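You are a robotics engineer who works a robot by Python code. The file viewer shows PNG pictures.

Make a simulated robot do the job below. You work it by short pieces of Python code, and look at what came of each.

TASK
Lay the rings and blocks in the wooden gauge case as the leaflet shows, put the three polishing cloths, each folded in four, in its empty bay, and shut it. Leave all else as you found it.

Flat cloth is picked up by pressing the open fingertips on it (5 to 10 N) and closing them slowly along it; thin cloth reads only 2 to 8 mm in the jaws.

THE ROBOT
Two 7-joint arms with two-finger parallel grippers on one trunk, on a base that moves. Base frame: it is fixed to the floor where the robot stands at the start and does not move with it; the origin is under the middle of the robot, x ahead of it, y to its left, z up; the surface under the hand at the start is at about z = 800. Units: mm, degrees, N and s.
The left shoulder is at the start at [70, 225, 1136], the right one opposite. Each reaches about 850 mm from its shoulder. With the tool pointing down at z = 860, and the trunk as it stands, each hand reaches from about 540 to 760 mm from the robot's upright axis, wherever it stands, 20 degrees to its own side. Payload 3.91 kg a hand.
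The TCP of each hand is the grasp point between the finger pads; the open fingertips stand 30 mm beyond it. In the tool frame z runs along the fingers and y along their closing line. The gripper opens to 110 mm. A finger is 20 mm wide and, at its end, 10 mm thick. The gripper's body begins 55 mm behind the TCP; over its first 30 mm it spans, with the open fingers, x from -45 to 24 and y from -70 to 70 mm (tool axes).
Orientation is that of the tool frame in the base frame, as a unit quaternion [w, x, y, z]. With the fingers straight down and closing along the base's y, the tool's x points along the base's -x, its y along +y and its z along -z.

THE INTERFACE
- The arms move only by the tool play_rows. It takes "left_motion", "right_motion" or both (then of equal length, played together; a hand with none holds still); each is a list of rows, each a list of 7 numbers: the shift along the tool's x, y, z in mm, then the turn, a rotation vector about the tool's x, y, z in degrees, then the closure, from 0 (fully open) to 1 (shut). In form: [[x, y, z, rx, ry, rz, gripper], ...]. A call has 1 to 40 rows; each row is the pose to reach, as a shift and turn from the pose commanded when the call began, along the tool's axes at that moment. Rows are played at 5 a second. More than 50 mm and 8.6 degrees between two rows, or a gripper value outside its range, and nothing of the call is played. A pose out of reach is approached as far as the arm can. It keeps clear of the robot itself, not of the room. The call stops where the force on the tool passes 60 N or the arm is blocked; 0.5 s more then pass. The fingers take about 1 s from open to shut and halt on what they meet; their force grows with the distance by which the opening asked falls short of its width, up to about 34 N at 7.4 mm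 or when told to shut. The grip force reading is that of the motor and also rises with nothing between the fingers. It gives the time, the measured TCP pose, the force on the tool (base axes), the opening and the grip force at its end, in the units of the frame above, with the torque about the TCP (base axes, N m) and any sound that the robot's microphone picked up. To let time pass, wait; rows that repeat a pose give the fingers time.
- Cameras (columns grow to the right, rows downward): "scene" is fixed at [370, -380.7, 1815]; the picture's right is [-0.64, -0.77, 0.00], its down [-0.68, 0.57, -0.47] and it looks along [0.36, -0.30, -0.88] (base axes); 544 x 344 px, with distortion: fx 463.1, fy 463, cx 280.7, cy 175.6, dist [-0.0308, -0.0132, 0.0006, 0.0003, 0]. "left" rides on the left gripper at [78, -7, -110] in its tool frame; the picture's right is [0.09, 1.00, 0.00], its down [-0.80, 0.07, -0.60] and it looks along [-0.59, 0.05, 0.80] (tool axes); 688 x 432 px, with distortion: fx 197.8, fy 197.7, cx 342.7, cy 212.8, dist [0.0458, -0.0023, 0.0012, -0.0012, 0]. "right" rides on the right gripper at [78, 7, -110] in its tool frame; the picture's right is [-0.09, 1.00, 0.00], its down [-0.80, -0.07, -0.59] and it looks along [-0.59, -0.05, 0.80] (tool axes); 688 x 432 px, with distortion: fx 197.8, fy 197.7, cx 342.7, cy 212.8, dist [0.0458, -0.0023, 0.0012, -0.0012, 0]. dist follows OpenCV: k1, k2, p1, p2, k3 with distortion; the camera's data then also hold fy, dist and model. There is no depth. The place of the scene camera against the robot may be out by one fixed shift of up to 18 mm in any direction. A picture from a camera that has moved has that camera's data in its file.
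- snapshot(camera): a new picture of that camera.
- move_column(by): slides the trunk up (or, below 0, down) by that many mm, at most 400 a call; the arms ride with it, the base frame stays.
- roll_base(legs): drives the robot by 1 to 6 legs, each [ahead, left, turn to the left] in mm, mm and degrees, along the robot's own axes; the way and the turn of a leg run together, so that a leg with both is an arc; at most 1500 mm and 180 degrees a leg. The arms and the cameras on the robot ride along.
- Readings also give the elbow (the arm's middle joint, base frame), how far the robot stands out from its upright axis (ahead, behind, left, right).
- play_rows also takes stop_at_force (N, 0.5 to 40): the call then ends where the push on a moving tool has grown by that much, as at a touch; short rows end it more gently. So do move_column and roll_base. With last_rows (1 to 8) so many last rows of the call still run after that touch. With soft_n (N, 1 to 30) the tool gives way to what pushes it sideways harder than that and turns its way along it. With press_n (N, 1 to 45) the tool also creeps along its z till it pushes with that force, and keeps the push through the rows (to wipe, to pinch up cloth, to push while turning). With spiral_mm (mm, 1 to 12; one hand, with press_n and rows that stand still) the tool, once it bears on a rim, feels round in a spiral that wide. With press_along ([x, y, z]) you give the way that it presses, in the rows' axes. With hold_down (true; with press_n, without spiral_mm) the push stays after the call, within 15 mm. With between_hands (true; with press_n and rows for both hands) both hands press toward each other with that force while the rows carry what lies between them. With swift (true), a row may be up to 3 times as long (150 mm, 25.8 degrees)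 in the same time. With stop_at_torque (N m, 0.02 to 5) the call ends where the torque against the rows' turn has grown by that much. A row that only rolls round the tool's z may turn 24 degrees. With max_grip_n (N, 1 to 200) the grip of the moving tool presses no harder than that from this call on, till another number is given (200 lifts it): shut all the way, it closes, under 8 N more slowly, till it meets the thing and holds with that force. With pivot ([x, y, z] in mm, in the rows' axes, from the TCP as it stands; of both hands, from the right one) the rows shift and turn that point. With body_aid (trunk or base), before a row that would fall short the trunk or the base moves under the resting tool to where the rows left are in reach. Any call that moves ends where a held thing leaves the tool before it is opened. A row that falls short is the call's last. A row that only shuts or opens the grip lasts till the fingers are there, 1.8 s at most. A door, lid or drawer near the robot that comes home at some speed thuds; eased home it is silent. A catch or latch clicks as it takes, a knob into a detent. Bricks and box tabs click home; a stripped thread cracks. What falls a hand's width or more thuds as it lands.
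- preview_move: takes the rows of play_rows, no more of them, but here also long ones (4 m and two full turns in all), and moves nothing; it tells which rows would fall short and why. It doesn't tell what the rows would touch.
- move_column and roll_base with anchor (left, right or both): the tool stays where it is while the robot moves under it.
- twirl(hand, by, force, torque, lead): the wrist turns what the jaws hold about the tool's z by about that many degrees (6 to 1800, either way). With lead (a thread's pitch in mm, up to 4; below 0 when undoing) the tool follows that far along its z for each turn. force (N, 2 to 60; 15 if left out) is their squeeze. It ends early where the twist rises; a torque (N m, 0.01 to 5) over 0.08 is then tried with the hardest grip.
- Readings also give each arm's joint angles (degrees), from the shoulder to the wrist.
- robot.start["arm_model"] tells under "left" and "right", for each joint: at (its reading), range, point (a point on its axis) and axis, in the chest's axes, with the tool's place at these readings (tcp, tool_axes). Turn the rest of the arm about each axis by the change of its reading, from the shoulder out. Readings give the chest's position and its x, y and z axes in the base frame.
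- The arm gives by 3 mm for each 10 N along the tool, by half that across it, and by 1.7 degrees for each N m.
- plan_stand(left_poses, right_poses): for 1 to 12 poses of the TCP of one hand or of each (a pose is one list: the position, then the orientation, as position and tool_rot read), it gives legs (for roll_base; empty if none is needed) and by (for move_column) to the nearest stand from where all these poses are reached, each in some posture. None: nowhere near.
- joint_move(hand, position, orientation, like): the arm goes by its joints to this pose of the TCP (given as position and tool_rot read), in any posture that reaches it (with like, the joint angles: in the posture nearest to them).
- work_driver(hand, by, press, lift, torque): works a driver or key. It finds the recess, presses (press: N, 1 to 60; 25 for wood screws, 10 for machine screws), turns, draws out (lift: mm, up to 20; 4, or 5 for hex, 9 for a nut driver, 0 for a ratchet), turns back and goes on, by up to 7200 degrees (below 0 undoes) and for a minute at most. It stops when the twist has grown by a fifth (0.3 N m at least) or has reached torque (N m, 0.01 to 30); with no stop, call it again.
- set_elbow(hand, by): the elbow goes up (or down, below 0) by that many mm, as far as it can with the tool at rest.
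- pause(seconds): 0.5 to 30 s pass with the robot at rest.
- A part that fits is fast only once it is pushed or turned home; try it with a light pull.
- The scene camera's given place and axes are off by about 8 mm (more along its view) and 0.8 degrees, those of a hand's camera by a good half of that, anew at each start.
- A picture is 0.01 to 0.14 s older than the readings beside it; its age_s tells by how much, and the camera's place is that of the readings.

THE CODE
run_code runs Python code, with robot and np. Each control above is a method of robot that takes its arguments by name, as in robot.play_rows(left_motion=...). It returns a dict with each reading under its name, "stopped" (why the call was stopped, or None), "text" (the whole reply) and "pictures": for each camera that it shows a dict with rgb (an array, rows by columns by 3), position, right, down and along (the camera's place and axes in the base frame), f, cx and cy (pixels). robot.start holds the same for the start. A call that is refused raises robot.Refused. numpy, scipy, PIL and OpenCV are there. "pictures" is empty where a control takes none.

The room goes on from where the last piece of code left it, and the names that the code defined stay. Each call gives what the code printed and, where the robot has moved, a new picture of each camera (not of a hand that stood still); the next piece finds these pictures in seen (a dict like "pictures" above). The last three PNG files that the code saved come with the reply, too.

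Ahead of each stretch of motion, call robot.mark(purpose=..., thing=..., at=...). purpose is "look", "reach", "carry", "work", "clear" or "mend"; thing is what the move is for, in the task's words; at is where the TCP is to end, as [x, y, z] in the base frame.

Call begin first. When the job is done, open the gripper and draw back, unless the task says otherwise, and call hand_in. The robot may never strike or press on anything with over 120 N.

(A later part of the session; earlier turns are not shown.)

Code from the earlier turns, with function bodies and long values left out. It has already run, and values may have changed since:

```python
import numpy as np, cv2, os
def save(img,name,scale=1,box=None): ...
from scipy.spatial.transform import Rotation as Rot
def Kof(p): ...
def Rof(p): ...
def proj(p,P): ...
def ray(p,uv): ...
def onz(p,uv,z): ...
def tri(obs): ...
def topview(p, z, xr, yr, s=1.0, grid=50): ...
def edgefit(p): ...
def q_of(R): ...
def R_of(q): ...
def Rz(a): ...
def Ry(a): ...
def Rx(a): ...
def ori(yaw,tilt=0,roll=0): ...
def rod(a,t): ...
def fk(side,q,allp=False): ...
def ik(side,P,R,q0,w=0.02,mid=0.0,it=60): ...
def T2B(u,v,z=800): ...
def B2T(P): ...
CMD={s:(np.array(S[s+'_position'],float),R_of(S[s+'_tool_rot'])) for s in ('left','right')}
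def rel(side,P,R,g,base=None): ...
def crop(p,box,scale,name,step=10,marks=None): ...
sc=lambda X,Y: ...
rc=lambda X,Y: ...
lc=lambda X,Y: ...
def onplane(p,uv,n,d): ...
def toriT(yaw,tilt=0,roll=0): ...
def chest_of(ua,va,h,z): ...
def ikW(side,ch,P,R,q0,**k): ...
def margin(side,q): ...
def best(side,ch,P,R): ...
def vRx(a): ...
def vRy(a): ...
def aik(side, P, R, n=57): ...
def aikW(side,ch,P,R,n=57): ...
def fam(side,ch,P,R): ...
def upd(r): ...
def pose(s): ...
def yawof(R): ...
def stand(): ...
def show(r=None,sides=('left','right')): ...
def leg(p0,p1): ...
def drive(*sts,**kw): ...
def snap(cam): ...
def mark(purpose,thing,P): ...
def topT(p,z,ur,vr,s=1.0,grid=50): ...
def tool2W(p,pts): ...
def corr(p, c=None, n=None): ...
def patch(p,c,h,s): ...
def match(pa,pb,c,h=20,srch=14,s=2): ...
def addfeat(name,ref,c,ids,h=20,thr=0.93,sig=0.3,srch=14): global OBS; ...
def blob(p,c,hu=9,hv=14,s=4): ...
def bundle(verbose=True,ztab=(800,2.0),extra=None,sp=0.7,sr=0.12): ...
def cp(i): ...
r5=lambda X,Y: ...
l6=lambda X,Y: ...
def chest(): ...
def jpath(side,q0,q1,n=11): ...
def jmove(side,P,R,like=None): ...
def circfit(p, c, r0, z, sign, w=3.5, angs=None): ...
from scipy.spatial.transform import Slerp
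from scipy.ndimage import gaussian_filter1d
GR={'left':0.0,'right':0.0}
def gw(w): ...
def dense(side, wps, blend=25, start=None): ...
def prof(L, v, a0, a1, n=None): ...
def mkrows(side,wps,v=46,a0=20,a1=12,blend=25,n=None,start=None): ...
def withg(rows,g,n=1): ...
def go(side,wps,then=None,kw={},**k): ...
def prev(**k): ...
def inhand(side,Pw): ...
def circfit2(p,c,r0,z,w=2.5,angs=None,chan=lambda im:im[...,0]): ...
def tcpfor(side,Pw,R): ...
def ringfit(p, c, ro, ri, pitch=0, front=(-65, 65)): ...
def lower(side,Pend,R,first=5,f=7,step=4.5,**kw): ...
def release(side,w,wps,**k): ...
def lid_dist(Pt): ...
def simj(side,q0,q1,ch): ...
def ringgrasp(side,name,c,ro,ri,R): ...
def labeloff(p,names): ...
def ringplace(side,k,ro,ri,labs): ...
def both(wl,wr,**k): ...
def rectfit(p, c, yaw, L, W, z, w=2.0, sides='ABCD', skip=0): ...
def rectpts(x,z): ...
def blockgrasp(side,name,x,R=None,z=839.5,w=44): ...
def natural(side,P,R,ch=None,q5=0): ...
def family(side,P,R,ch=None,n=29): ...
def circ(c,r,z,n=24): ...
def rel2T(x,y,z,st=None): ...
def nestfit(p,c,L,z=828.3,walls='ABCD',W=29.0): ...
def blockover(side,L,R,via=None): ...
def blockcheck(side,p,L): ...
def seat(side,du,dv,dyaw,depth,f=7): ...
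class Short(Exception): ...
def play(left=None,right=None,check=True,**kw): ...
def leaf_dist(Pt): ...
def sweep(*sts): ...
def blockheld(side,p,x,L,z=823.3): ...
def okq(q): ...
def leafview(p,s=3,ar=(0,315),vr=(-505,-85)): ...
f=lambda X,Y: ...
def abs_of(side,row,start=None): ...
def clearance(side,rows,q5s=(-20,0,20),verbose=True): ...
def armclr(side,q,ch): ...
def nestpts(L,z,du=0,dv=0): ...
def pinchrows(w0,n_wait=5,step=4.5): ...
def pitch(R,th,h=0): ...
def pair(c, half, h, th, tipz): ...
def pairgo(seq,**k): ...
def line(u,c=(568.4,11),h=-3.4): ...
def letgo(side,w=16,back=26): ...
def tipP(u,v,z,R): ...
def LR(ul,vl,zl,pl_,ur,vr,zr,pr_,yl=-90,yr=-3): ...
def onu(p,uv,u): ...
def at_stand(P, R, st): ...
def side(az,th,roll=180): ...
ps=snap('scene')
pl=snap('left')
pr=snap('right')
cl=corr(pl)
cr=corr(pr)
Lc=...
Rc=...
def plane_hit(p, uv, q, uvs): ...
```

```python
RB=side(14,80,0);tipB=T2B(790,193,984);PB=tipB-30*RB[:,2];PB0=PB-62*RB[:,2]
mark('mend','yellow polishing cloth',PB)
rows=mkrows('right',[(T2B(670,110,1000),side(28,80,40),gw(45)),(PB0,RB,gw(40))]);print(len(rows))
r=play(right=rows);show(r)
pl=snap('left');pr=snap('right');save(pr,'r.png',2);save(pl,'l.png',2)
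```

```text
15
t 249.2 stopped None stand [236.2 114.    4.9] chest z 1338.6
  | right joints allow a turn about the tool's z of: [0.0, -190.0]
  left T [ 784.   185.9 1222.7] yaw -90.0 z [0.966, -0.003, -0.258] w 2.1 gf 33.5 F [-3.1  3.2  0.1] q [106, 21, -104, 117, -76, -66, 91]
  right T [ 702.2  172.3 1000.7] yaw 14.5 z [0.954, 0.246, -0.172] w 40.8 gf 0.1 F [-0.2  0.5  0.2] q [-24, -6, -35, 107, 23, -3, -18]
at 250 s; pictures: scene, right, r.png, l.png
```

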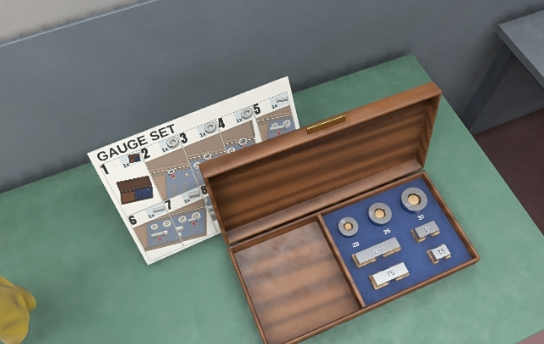

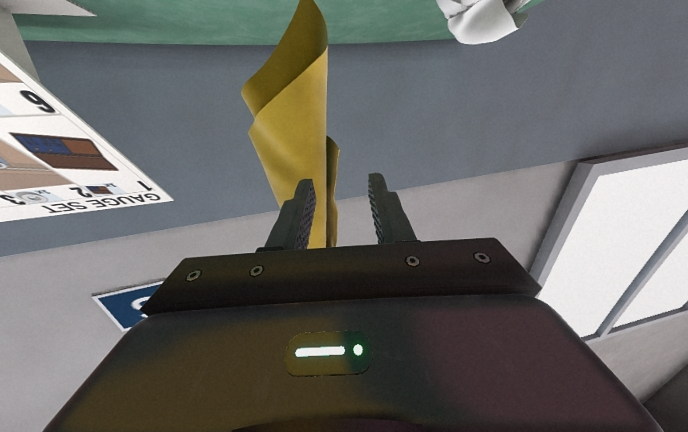

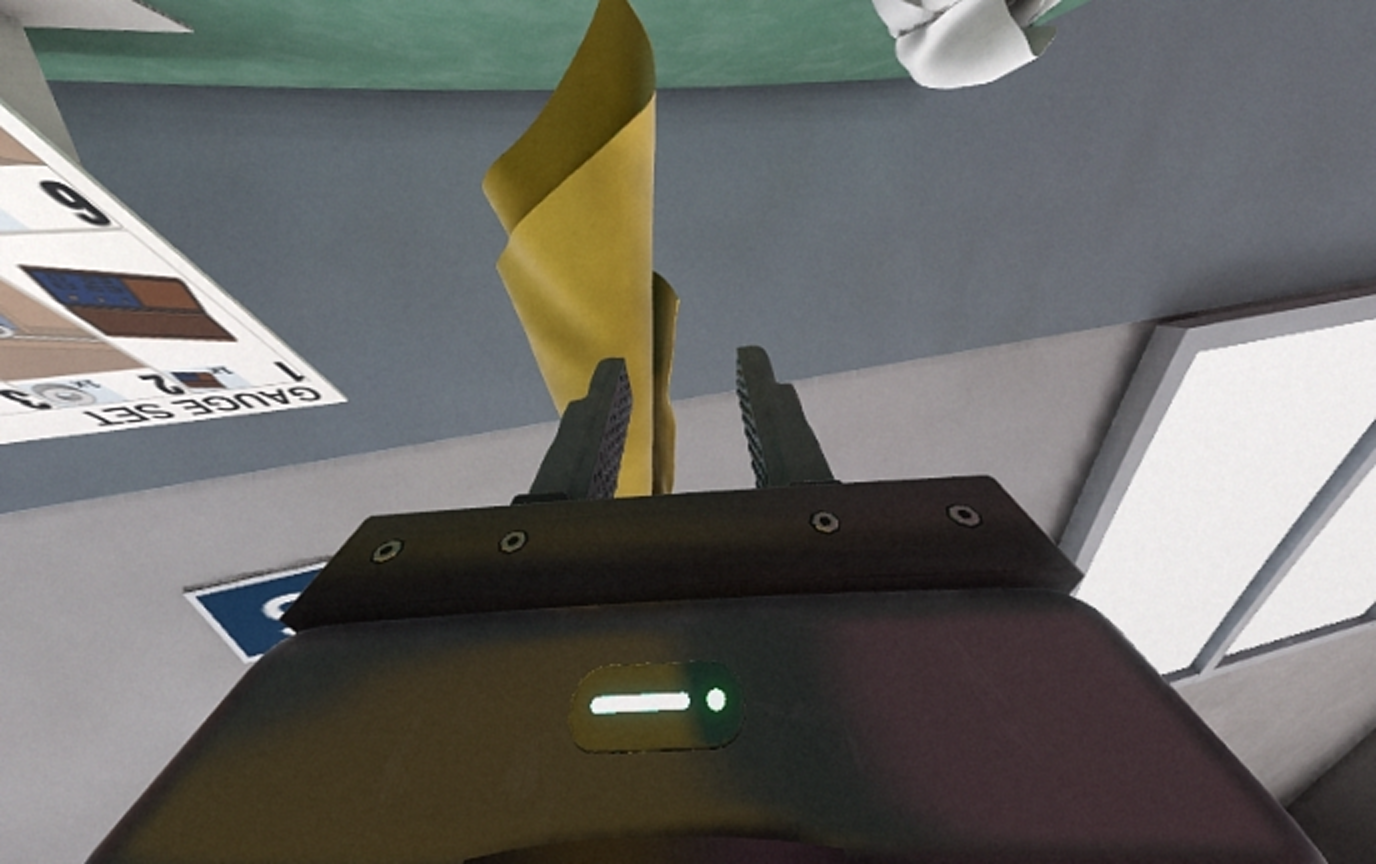

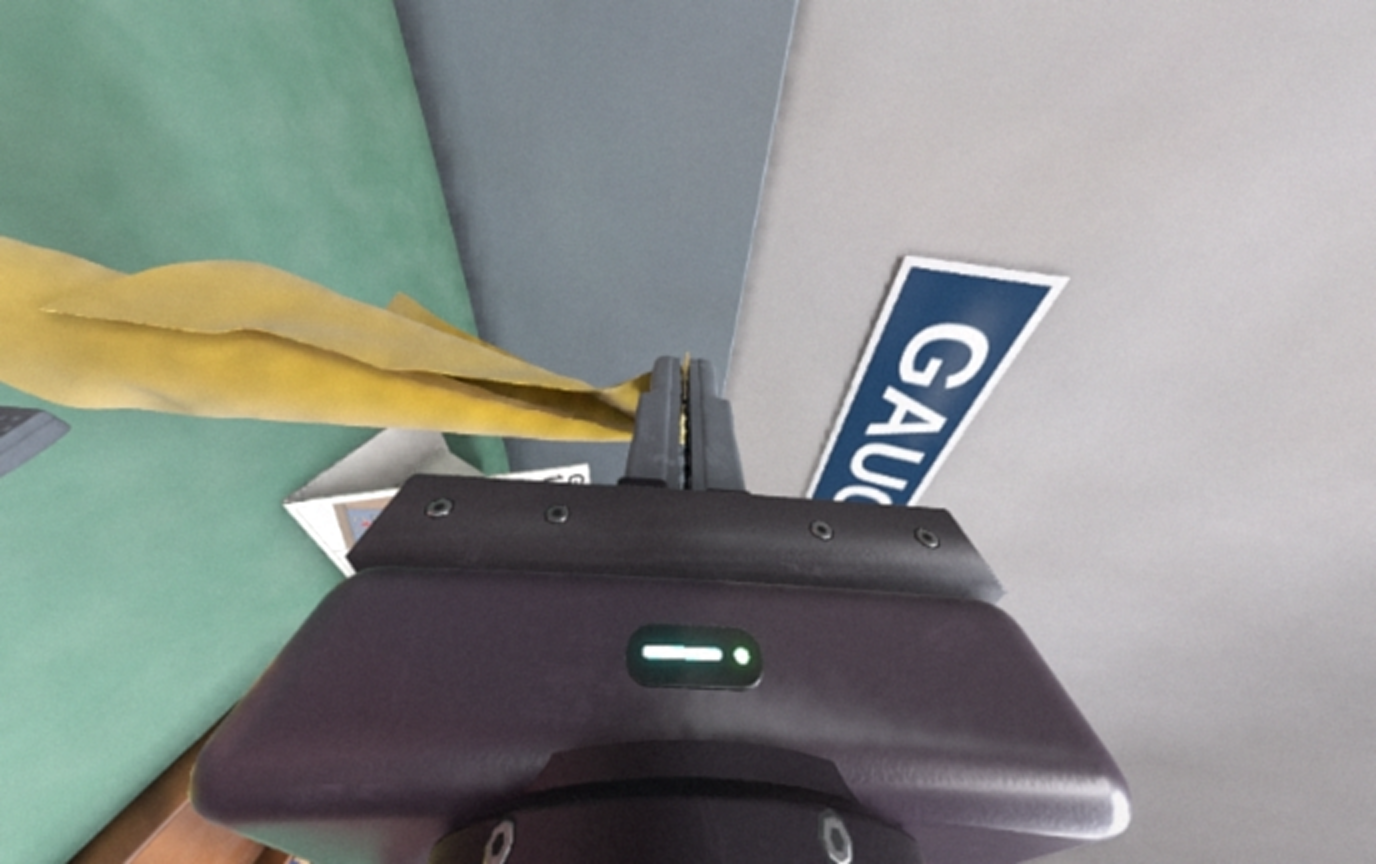

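```python
cl=corr(pl);cr=corr(pr)
crop(pr,(290,110,400,250),7,'a.png');crop(pl,(0,110,160,250),6,'b.png')
X,e=tri([(cl,(20.5,155.5)),(cr,(339.5,150))]);print('B',B2T(X),e)
Rc={'ridge':[(327.5,48),(326.5,120),(326,180),(326,245)],'edge':[(339.5,150),(336,180),(337,210),(336,245)]}
for uv in [(20.5,155.5),(60,160),(100,165.5),(120,164.5)]: print('edge',np.round(B2T(plane_hit(cl,uv,cr,Rc['edge']))))
for uv in [(0,192),(20,199),(45,204.5),(70,203.5),(100,207)]: print('ridge',np.round(B2T(plane_hit(cl,uv,cr,Rc['ridge']))))
print(B2T(cr['position']))
for uv in Rc['ridge']: print([np.round(onu(cr,uv,u)).tolist() for u in (755,765,780)])
```

```text
B [765.8 185.1 974.6] [4.3, 4.3]
edge [762. 185. 988.]
edge [ 769.  183. 1008.]
edge [ 775.  183. 1034.]
edge [ 781.  183. 1043.]
ridge [740. 169. 998.]
ridge [ 739.  168. 1013.]
ridge [ 741.  166. 1028.]
ridge [ 747.  166. 1037.]
ridge [ 751.  165. 1054.]
[587.5 150.2 945.3]
[[755.0, 185.0, 906.0], [765.0, 187.0, 904.0], [780.0, 190.0, 900.0]]
[[755.0, 179.0, 948.0], [765.0, 180.0, 949.0], [780.0, 183.0, 949.0]]
[[755.0, 172.0, 995.0], [765.0, 174.0, 998.0], [780.0, 176.0, 1003.0]]
[[755.0, 164.0, 1062.0], [765.0, 165.0, 1069.0], [780.0, 166.0, 1080.0]]
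at 250 s; pictures: a.png, b.png
```

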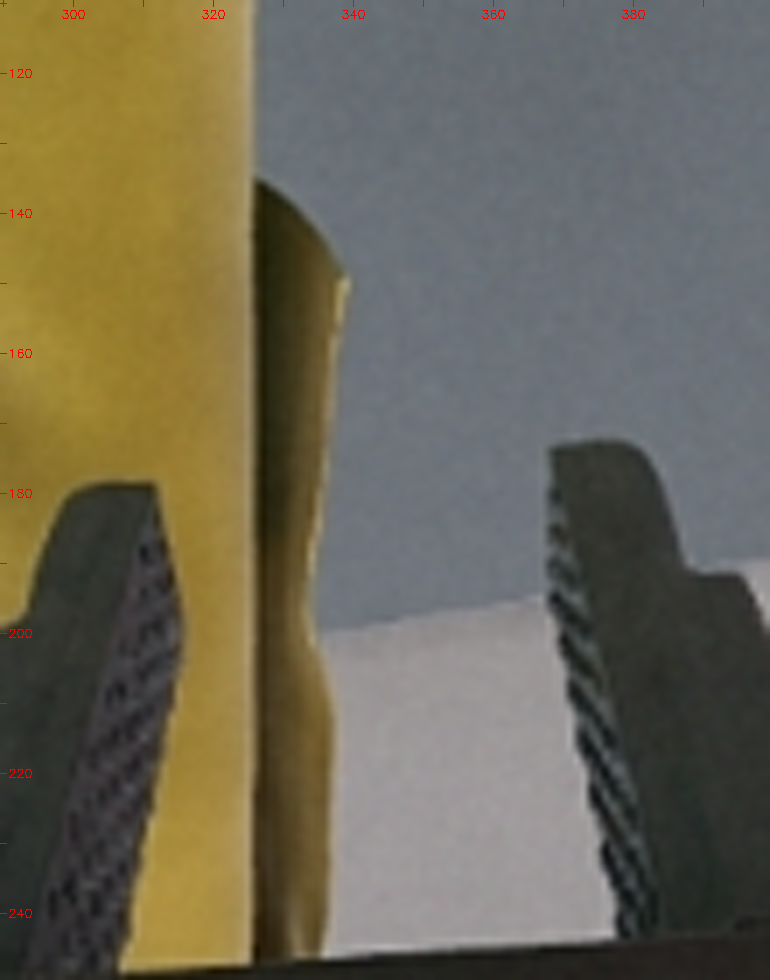

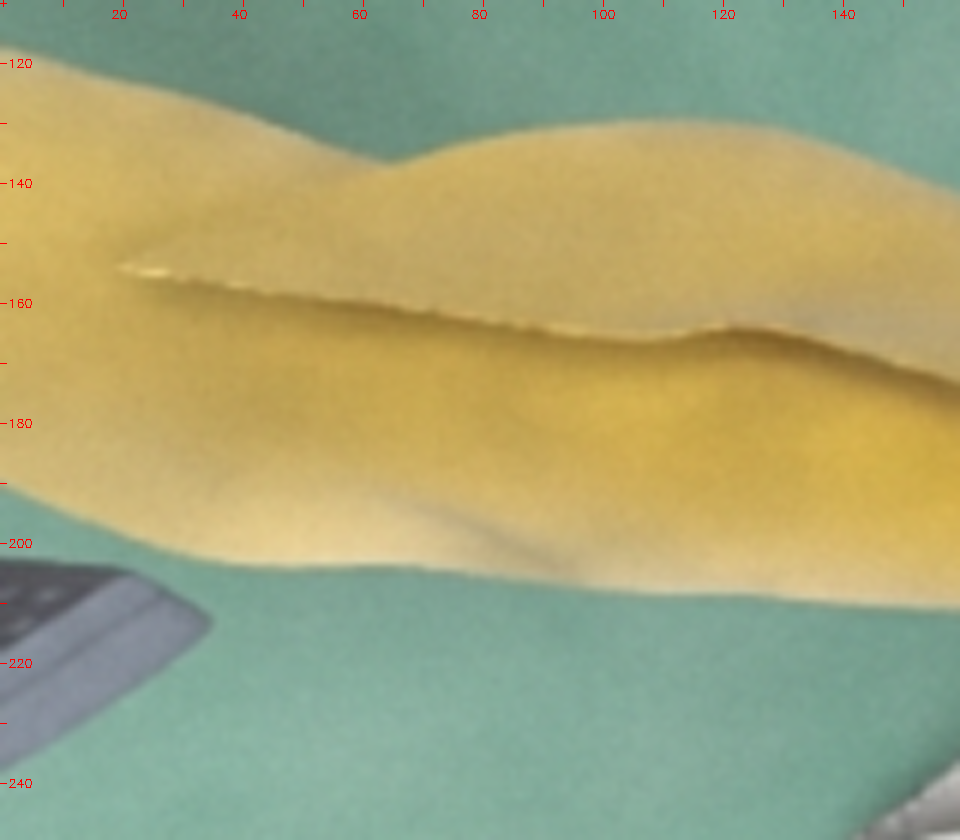

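```python
def fin(u,v,z,az,w=26):
    R=side(az,80,0);l=np.array([-np.sin(np.radians(az)),np.cos(np.radians(az))])*(w/2+5)
    return (tipP(u+l[0],v+l[1],z,R),R,gw(w))
w=[fin(735,184,991,10),fin(755,181.5,989,10),fin(762,174,988,10),fin(788,173,985,10)]
mark('mend','yellow polishing cloth',w[-1][0])
rows=mkrows('right',w,v=9,a0=5,a1=4,blend=4);print(len(rows))
r=play(right=rows);show(r)
pl=snap('left');pr=snap('right');crop(pr,(250,90,430,250),6,'a.png');crop(pl,(0,100,200,260),5,'b.png')
```

```text
11
t 252.8 stopped None stand [236.2 114.    4.9] chest z 1339.2
  | right joints allow a turn about the tool's z of: [0.0, -240.0]
  left T [ 784.2  186.3 1222.5] yaw -90.0 z [0.966, -0.003, -0.258] w 2.1 gf 33.6 F [-3.4  2.   0.9] q [106, 21, -104, 118, -76, -66, 91]
  right T [756.6 185.4 989.5] yaw 9.8 z [0.97, 0.169, -0.172] w 25.8 gf 0.1 F [-1.4  2.1 -0.1] q [-10, -7, -39, 94, 34, -4, -10]
at 253 s; pictures: scene, right, a.png, b.png
```

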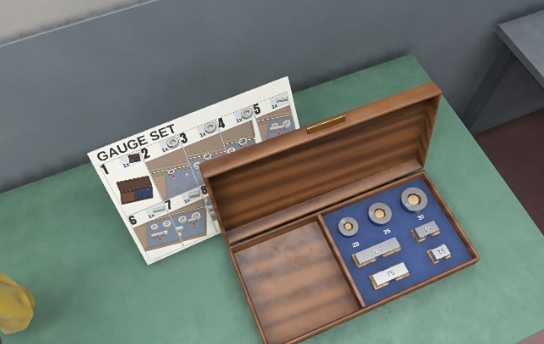

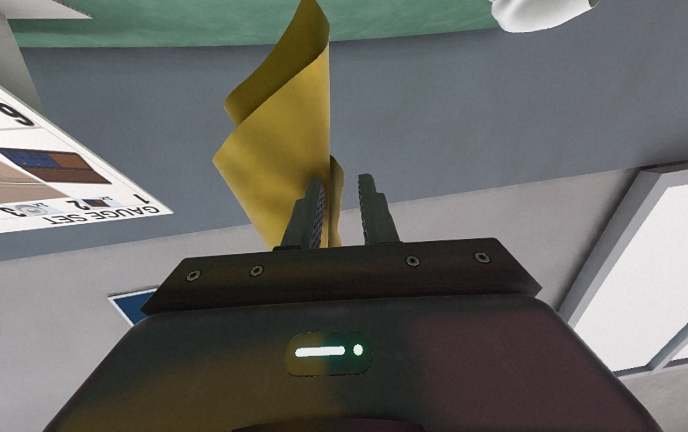

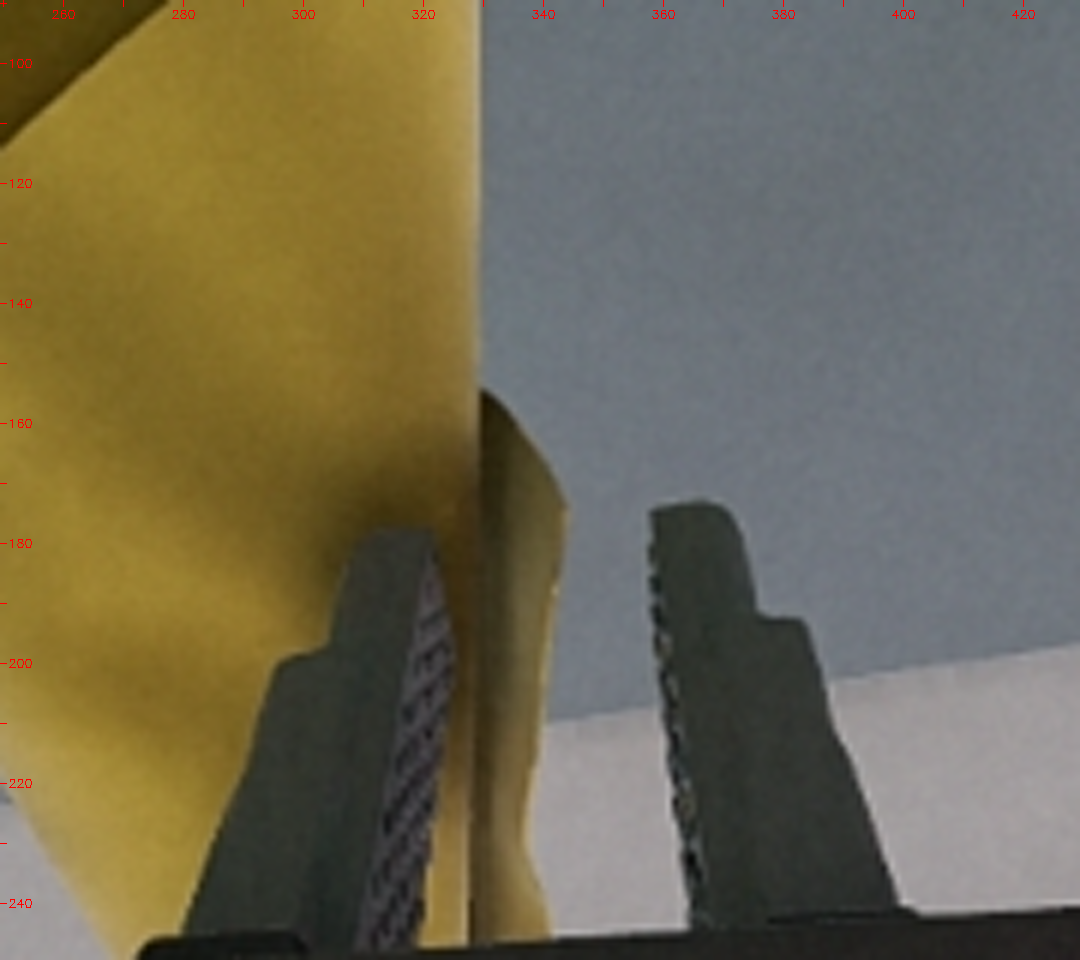

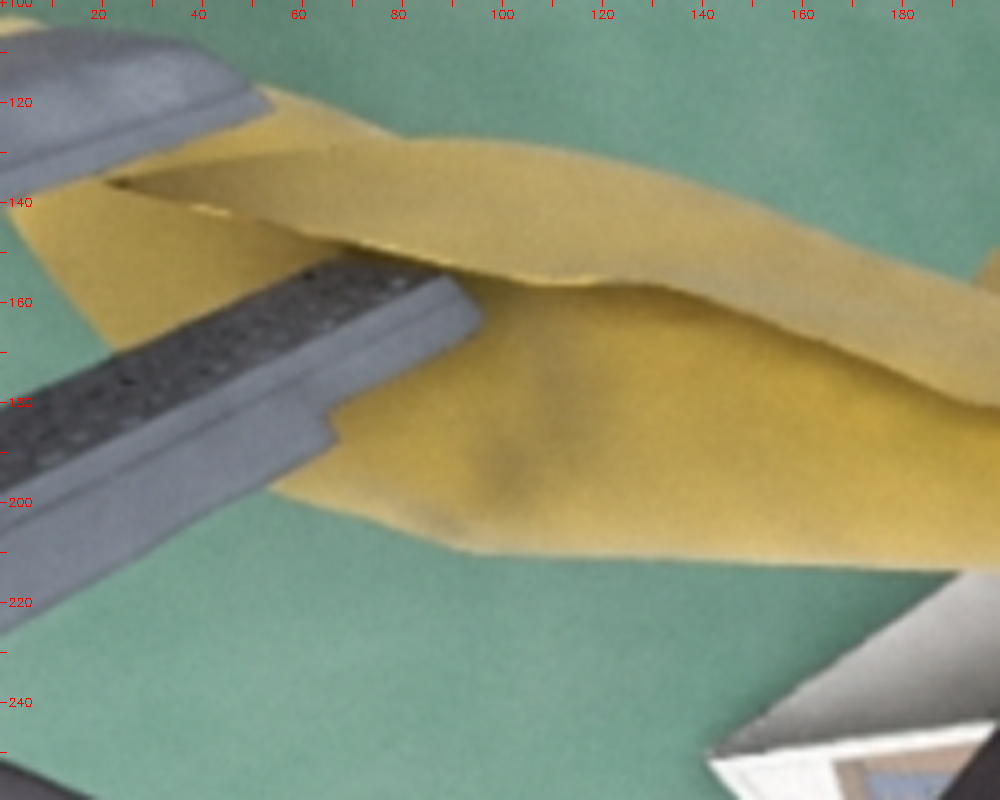

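```python
pl=snap('left');pr=snap('right');cl=corr(pl);cr=corr(pr)
crop(pr,(280,140,400,250),7,'a.png');crop(pl,(0,100,160,220),6,'b.png')
P,R=pose('right')
X,e=tri([(cl,(21,136)),(cr,(344,174))]);print('B',B2T(X),e,np.round((X-P)@R,1))
Rc={'edge':[(344,174),(341,195),(339,215),(337,232),(341,245)]}
for uv in [(21,136),(45,143),(70,149),(100,156),(120,156.5)]:
    X=plane_hit(cl,uv,cr,Rc['edge']);print('edge',np.round(B2T(X)),np.round((X-P)@R,1))
for t in [(-10,-13,30),(10,-13,30),(-10,13,30),(10,13,30)]: print(t,np.round(proj(cl,P+R@t)),np.round(proj(cr,P+R@t)))
```

```text
B [775.6 192.5 971.5] [0.1, 0.1] [14.3  3.7 22.8]
edge [775. 192. 972.] [13.8  3.7 22.5]
edge [778. 190. 986.] [-0.6  0.5 21.7]
edge [ 781.  187. 1002.] [-16.   -2.4  21.6]
edge [ 785.  184. 1020.] [-35.1  -6.   21.7]
edge [ 789.  185. 1033.] [-48.5  -6.   24.1]
(-10, -13, 30) [[ 85. 155.]] [[326. 199.]]
(10, -13, 30) [[ 60. 152.]] [[322. 177.]]
(-10, 13, 30) [[ 53. 124.]] [[358. 197.]]
(10, 13, 30) [[ 24. 120.]] [[357. 174.]]
at 253 s; pictures: a.png, b.png
```

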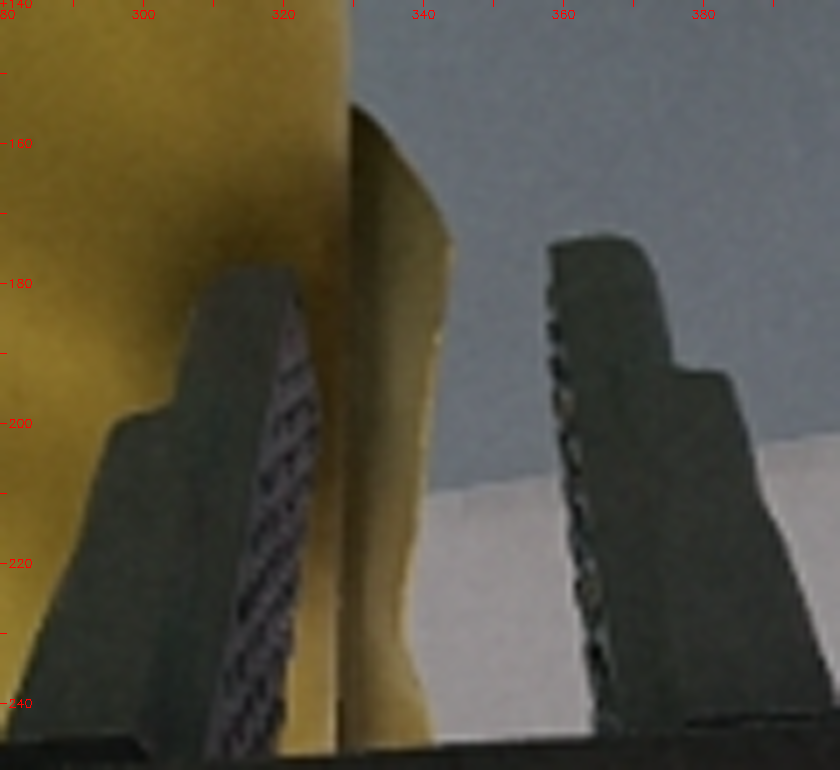

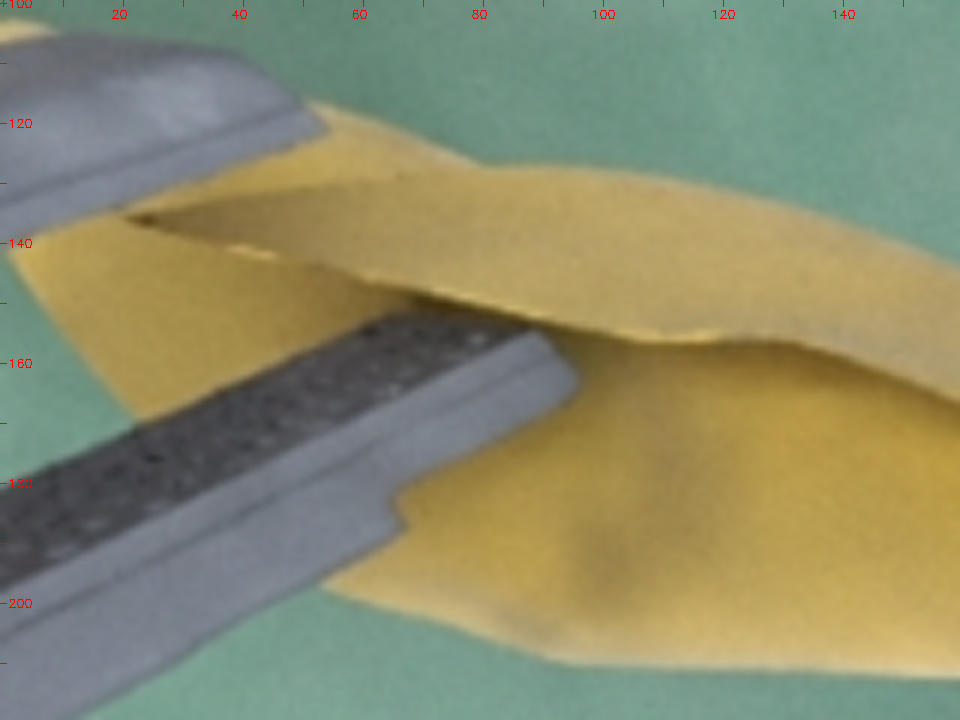

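```python
rows=[[0,1,0,0,0,0,gw(20)],[0,2,3,0,0,0,gw(17)],[1,2,8,0,0,0,gw(16)],[1,1.5,12,0,0,0,gw(16)],[1,1,13,0,0,0,gw(16)],[1,1,13,0,0,0,1.0]]
r=play(right=rows);show(r)
pl=snap('left');pr=snap('right');crop(pr,(280,120,400,250),7,'a.png');crop(pl,(0,100,200,240),5,'b.png')
```

```text
t 255.3 stopped None stand [236.2 114.    4.9] chest z 1339.3
  | right joints allow a turn about the tool's z of: [10.0, -260.0]
  left T [ 784.3  186.4 1222.5] yaw -90.0 z [0.966, -0.003, -0.258] w 2.1 gf 33.9 F [-3.7  2.4  0.7] q [106, 21, -104, 118, -76, -66, 91]
  right T [768.6 188.5 987. ] yaw 9.8 z [0.97, 0.167, -0.175] w 1.5 gf 33.8 F [-1.1  1.8 -0.2] q [-6, -6, -41, 92, 36, -6, -7]
at 256 s; pictures: scene, right, a.png, b.png
```

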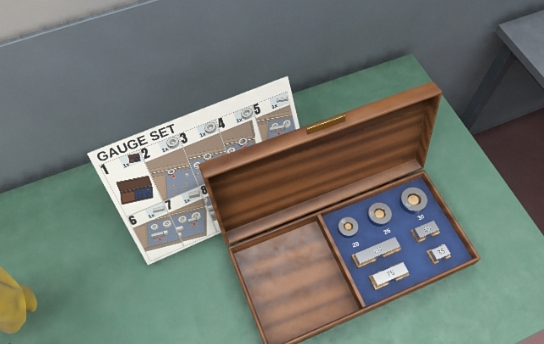

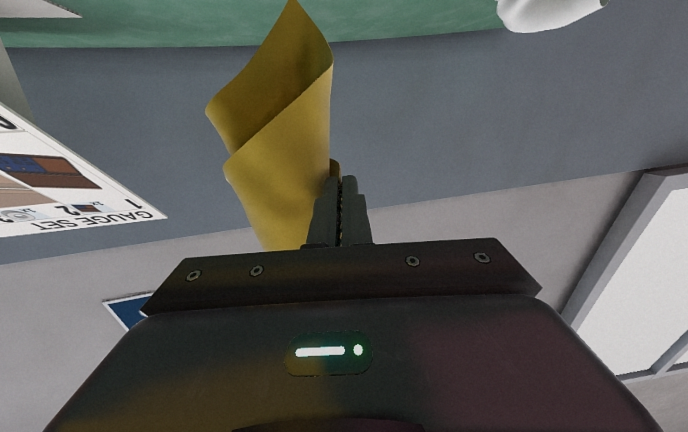

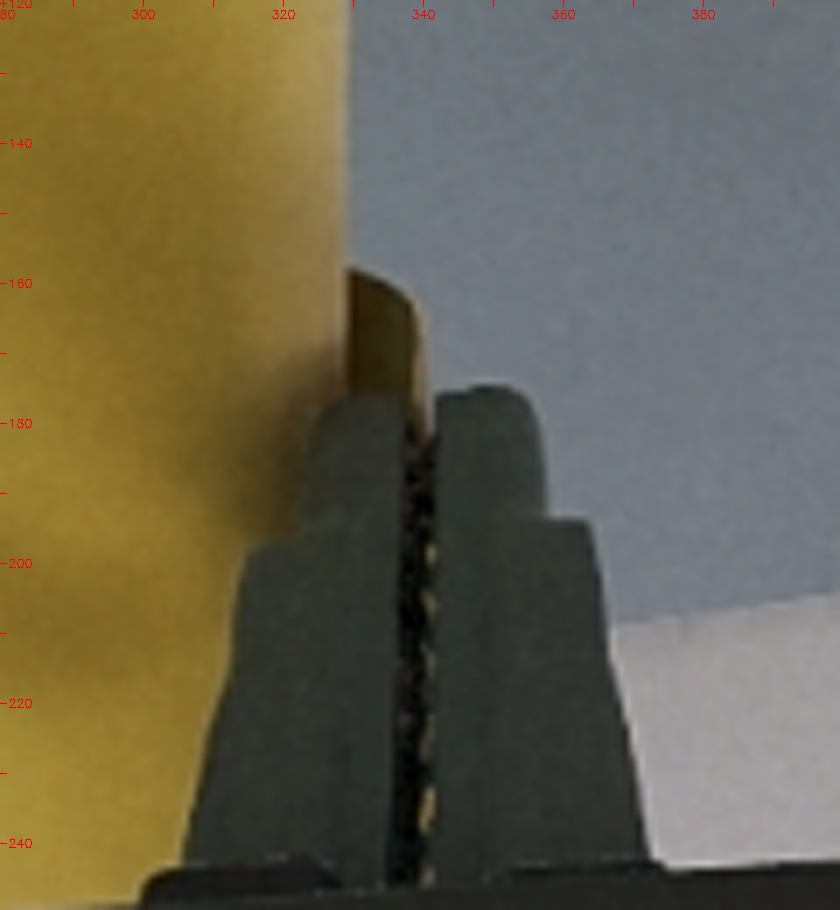

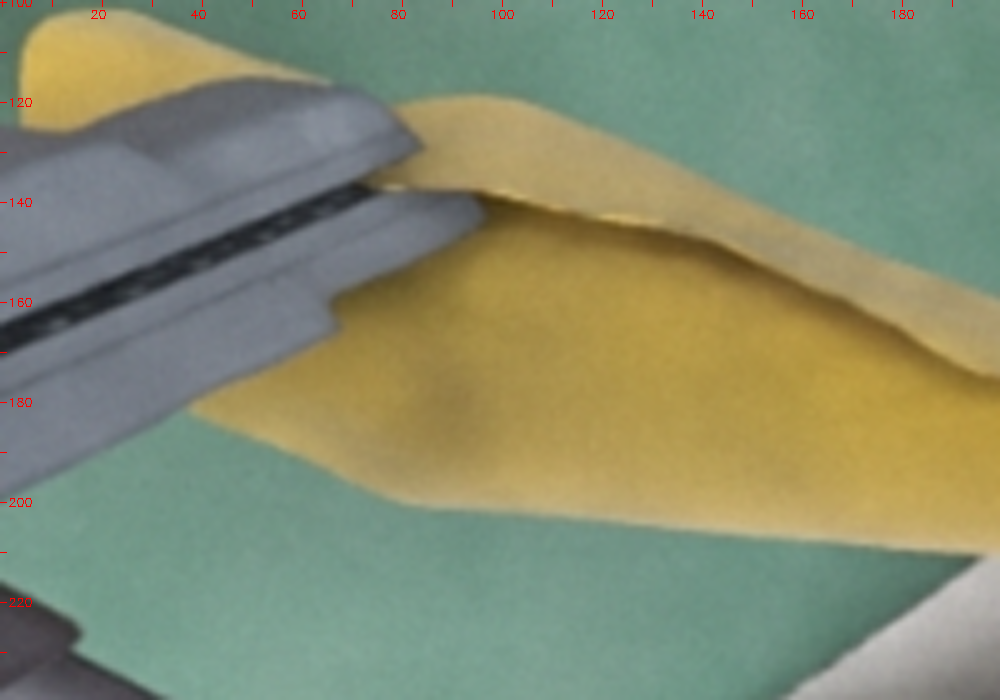

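```python
def rp(x,y,z,yaw,th,ph=0,g=1,st=None):
    # fingertip pose given in the robot's own frame
    u0,v0,h0=st if st is not None else stand();T=Rz(h0)@np.array([x,y,0.])+[u0,v0,z]
    R=pitch(toriT(h0+yaw),th,h0+ph);return (T2B(*T)-30*R[:,2],R,g)
def foldposes(c0,hr,seq,half=116,yl=0,yr=90,phl=0,phr=0):
    L=[];Rr=[]
    f=np.array([np.cos(np.radians(hr)),np.sin(np.radians(hr))]);l=np.array([-f[1],f[0]])
    for x,h,th in seq:
        p=np.array(c0)+x*f
        L.append(rp(*(p+half*l),801+h,hr+yl,th,phl));Rr.append(rp(*(p-half*l),801+h,hr+yr,th,phr))
    return L,Rr
seq=[(-25,292,52),(5,268,48),(150,137,35),(100,120,30),(55,92,25),(22,48,20),(8,14,15)]
for c0,hr in [((490,30),-25),((510,20),-25),((510,20),-20)]:
    L,Rr=foldposes(c0,hr,seq,phl=-15,phr=10)
    vl=rp(560,125,1170,-60,65,-5);vr=rp(505,-25,1015,35,70,12)
    print(c0,hr,np.linalg.norm((vl[0]+30*vl[1][:,2])-(vr[0]+30*vr[1][:,2])))
    a,b=both([vl]+L,[vr]+Rr,v=46);print(len(a));prev(left=a,right=b)
```

```text
(490, 30) -25 222.59829289552079
21
every row is in reach
(510, 20) -25 222.59829289552079
21
every row is in reach
(510, 20) -20 222.59829289552079
22
every row is in reach
at 256 s; pictures: scene
```

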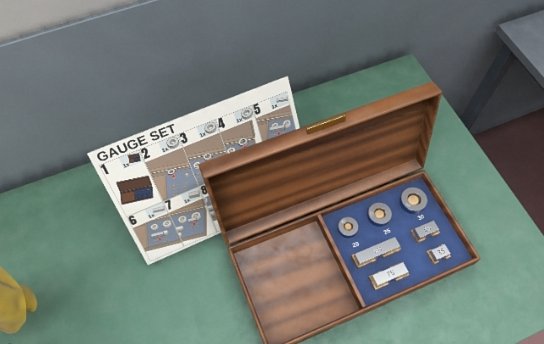

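```python
def sync(WL,WR,v=40,a0=16,a1=12,blend=25,quiet=False):
    W={'left':[(*CMD['left'],GR['left'])]+list(WL),'right':[(*CMD['right'],GR['right'])]+list(WR)}
    L=[0]
    for i in range(1,len(W['left'])):
        L.append(L[-1]+max(max(np.linalg.norm(w[i][0]-w[i-1][0]),5.8*np.degrees(Rot.from_matrix(w[i][1]@w[i-1][1].T).magnitude()),1e-3) for w in W.values()))
    s=np.linspace(0,L[-1],max(int(L[-1]),8)+1);D={};d=np.zeros(len(s)-1)
    def sm(A):
        if len(L)<3 or not blend: return A
        n=len(A)-1;E=np.vstack([2*A[0]-A[:0:-1],A,2*A[-1]-A[-2::-1]]);return gaussian_filter1d(E,blend/2.,axis=0,mode='nearest')[n:2*n+1]
    for k,w in W.items():
        T=np.stack([np.interp(s,L,[(x[0]+30*x[1][:,2])[j] for x in w]) for j in range(3)],1)
        Q=Slerp(L,Rot.from_matrix([x[1] for x in w]))(np.clip(s,0,L[-1])).as_quat()
        for i in range(1,len(Q)):
            if Q[i]@Q[i-1]<0: Q[i]*=-1
        T=sm(T);R=Rot.from_quat(sm(Q));P=T-30*R.as_matrix()[:,:,2];G=np.interp(s,L,[x[2] for x in w])
        d=np.maximum(d,np.maximum(np.linalg.norm(np.diff(P,axis=0),axis=1),5.8*np.degrees((R[1:]*R[:-1].inv()).magnitude())))
        D[k]=(P,R,G,T)
    s=np.r_[0,np.cumsum(d+1e-6)];ss=np.clip(prof(s[-1],v,a0,a1),0,s[-1]);out=[]
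    for k in ('left','right'):
        P,R,G,T=D[k];Rs=Slerp(s,R)(ss).as_matrix()
        out.append([rel(k,[np.interp(x,s,P[:,j]) for j in range(3)],Rs[i],np.interp(x,s,G)) for i,x in enumerate(ss)])
    dd=np.linalg.norm(D['left'][3]-D['right'][3],axis=1)
    if not quiet: print('rows',len(ss),'tips apart %.0f..%.0f end %.0f'%(dd.min(),dd.max(),dd[-1]))
    return out
L,Rr=foldposes((490,30),-25,seq,half=115,phl=-15,phr=10)
vl=rp(555,120,1175,-60,65,-5);vr=rp(490,-20,1015,35,70,12)
a,b=sync([vl,L[0]],[vr,Rr[0]],v=34);prev(left=a,right=b)
```

```text
rows 15 tips apart 208..234 end 230
every row is in reach
at 256 s; pictures: scene
```

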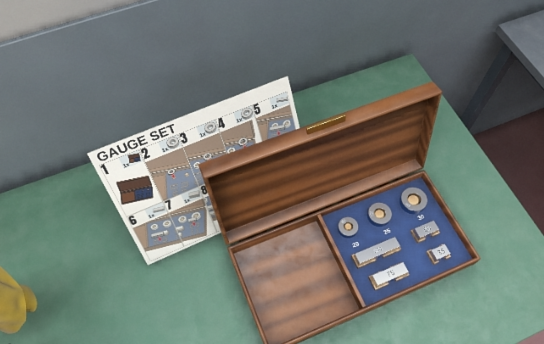

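```python
mark('mend','yellow polishing cloth',L[0][0])
r=play(left=a,right=b);show(r)
pl=snap('left');pr=snap('right');save(pr,'r.png',2);save(pl,'l.png',2)
```

```text
t 261.3 stopped None stand [236.2 114.    4.9] chest z 1338.9
  | left joints allow a turn about the tool's z of: [300.0, -60.0]
  | right joints allow a turn about the tool's z of: [190.0, -160.0]
  left T [ 712.9  306.2 1111.6] yaw -16.3 z [0.774, -0.138, -0.618] w 2.1 gf 33.8 F [-2.3  0.6 -0.1] q [92, 66, -105, 134, -36, -46, 111]
  right T [ 636.4   79.6 1111.1] yaw 56.2 z [0.762, 0.207, -0.614] w 1.5 gf 34.2 F [0.3 1.6 1.7] q [78, 41, -126, 143, 71, -87, -16]
at 262 s; pictures: scene, right, left, r.png, l.png
```

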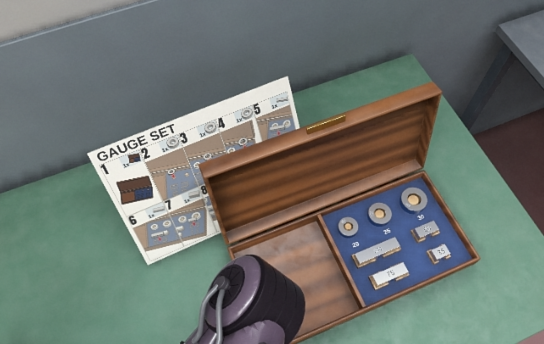

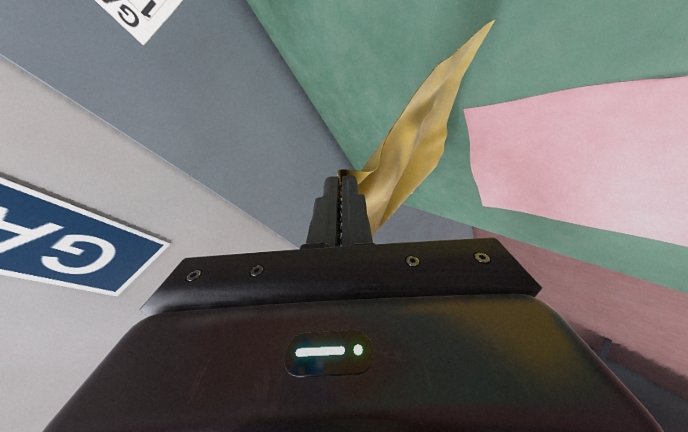

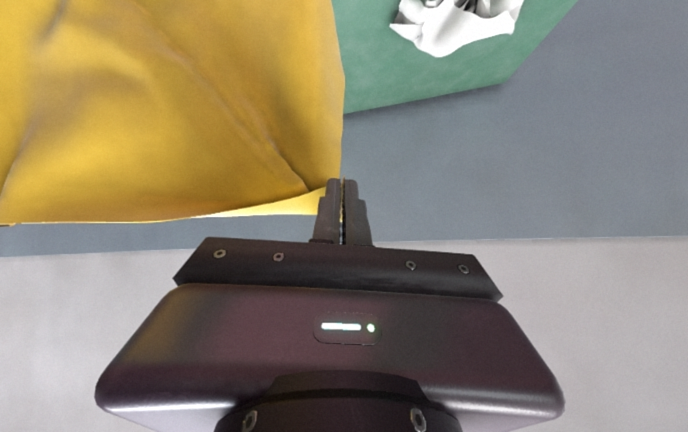

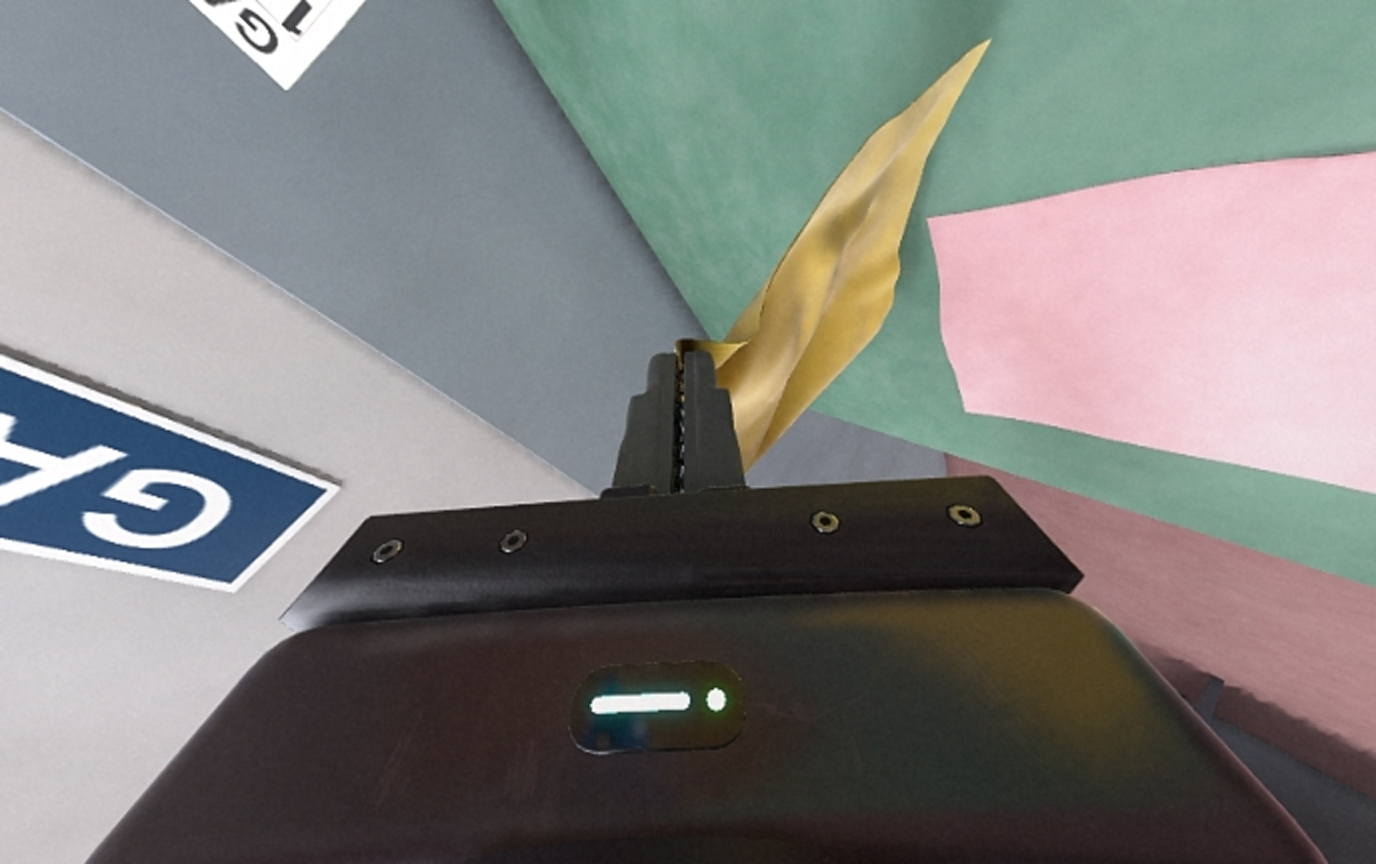

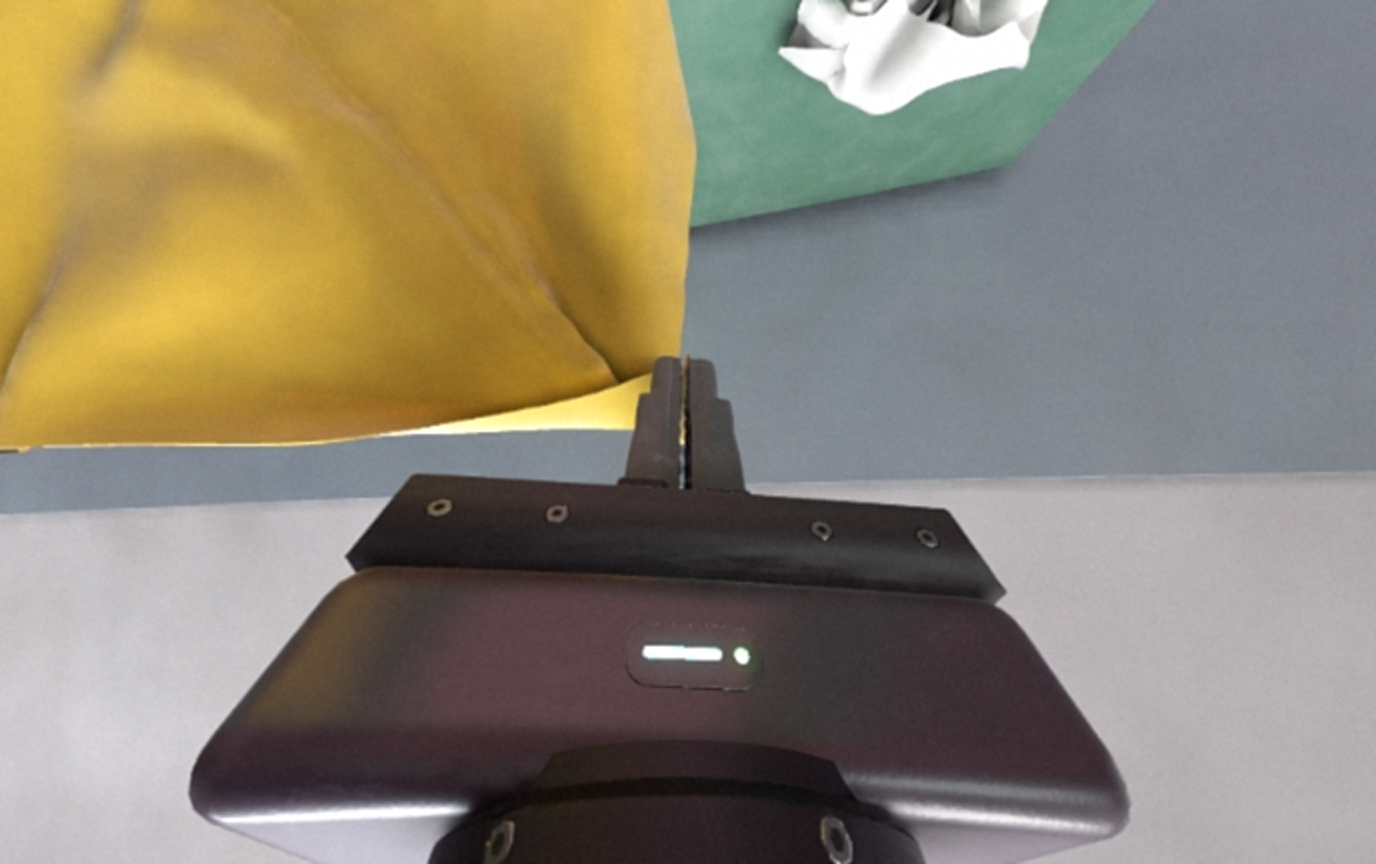

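```python
pl=snap('left');pr=snap('right');cl=corr(pl);cr=corr(pr)
def tips(s): P,R=pose(s);return P+30*R[:,2]
tl,tr=tips('left'),tips('right');print(B2T(tl),B2T(tr))
d=ray(cr,(495,20))[0]
for z in (805,815,825,835,850): X=onz(cr,(495,20),z);print(z,np.round(B2T(X)),round(np.linalg.norm(X-tr)))
S2=(170,150,-20);sweep(S2)
save(pr,'r.png',1)
```

```text
[ 736.1  302.1 1093.1] [ 659.3   85.8 1092.7]
805 [675. 124. 805.] 291
815 [671. 120. 815.] 280
825 [667. 116. 825.] 269
835 [663. 112. 835.] 259
850 [657. 106. 850.] 244
clearance lid, leaflet {'left': [381.0, 349.0], 'right': [330.0, 339.0]} axis to table leg 484
at 264 s; pictures: r.png
```

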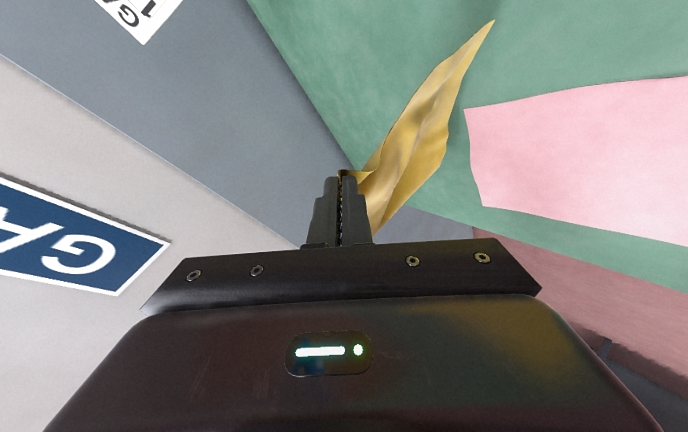

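```python
mark('work','yellow polishing cloth',T2B(640,10,830))
r=drive(S2);show(r)
seq1=[(-10,268,50),(20,245,46),(158,128,35),(110,116,30),(62,88,24)]
L,Rr=foldposes((490,30),-25,seq1,half=115,phl=-15,phr=10)
a,b=sync(L,Rr,v=28,a0=10,a1=9,blend=16)
r=play(left=a,right=b);show(r)
pl=snap('left');pr=snap('right');save(pr,'r.png',2);save(pl,'l.png',2)
```

```text
t 266.5 stopped None stand [170.2 153.5 -19.4] chest z 1338.9
  left T [ 681.6  128.5 1112.3] yaw -40.6 z [0.648, -0.445, -0.617] w 2.1 gf 34.0 F [-1.1  1.6 -1.1] q [92, 66, -105, 134, -37, -46, 111]
  right T [ 518.   -45.3 1111. ] yaw 32.2 z [0.778, -0.124, -0.616] w 1.5 gf 33.9 F [0.6 1.3 2.3] q [78, 41, -126, 143, 71, -87, -16]
rows 15 tips apart 229..230 end 230
t 271.4 stopped None stand [170.1 153.6 -19.4] chest z 1338.1
  | left joints allow a turn about the tool's z of: [310.0, -200.0]
  | right joints allow a turn about the tool's z of: [40.0, -280.0]
  left T [757.8  64.5 916. ] yaw -43.5 z [0.338, -0.226, -0.914] w 2.1 gf 33.7 F [-0.5 -0.6 -0.8] q [78, 31, -106, 83, -46, -22, 112]
  right T [ 595.1 -104.8  916.8] yaw 42.9 z [0.403, -0.07, -0.913] w 1.5 gf 34.3 F [-0.6  2.4  2.7] q [-3, 1, -23, 105, 28, -77, -70]
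at 272 s; pictures: scene, right, left, r.png, l.png
```

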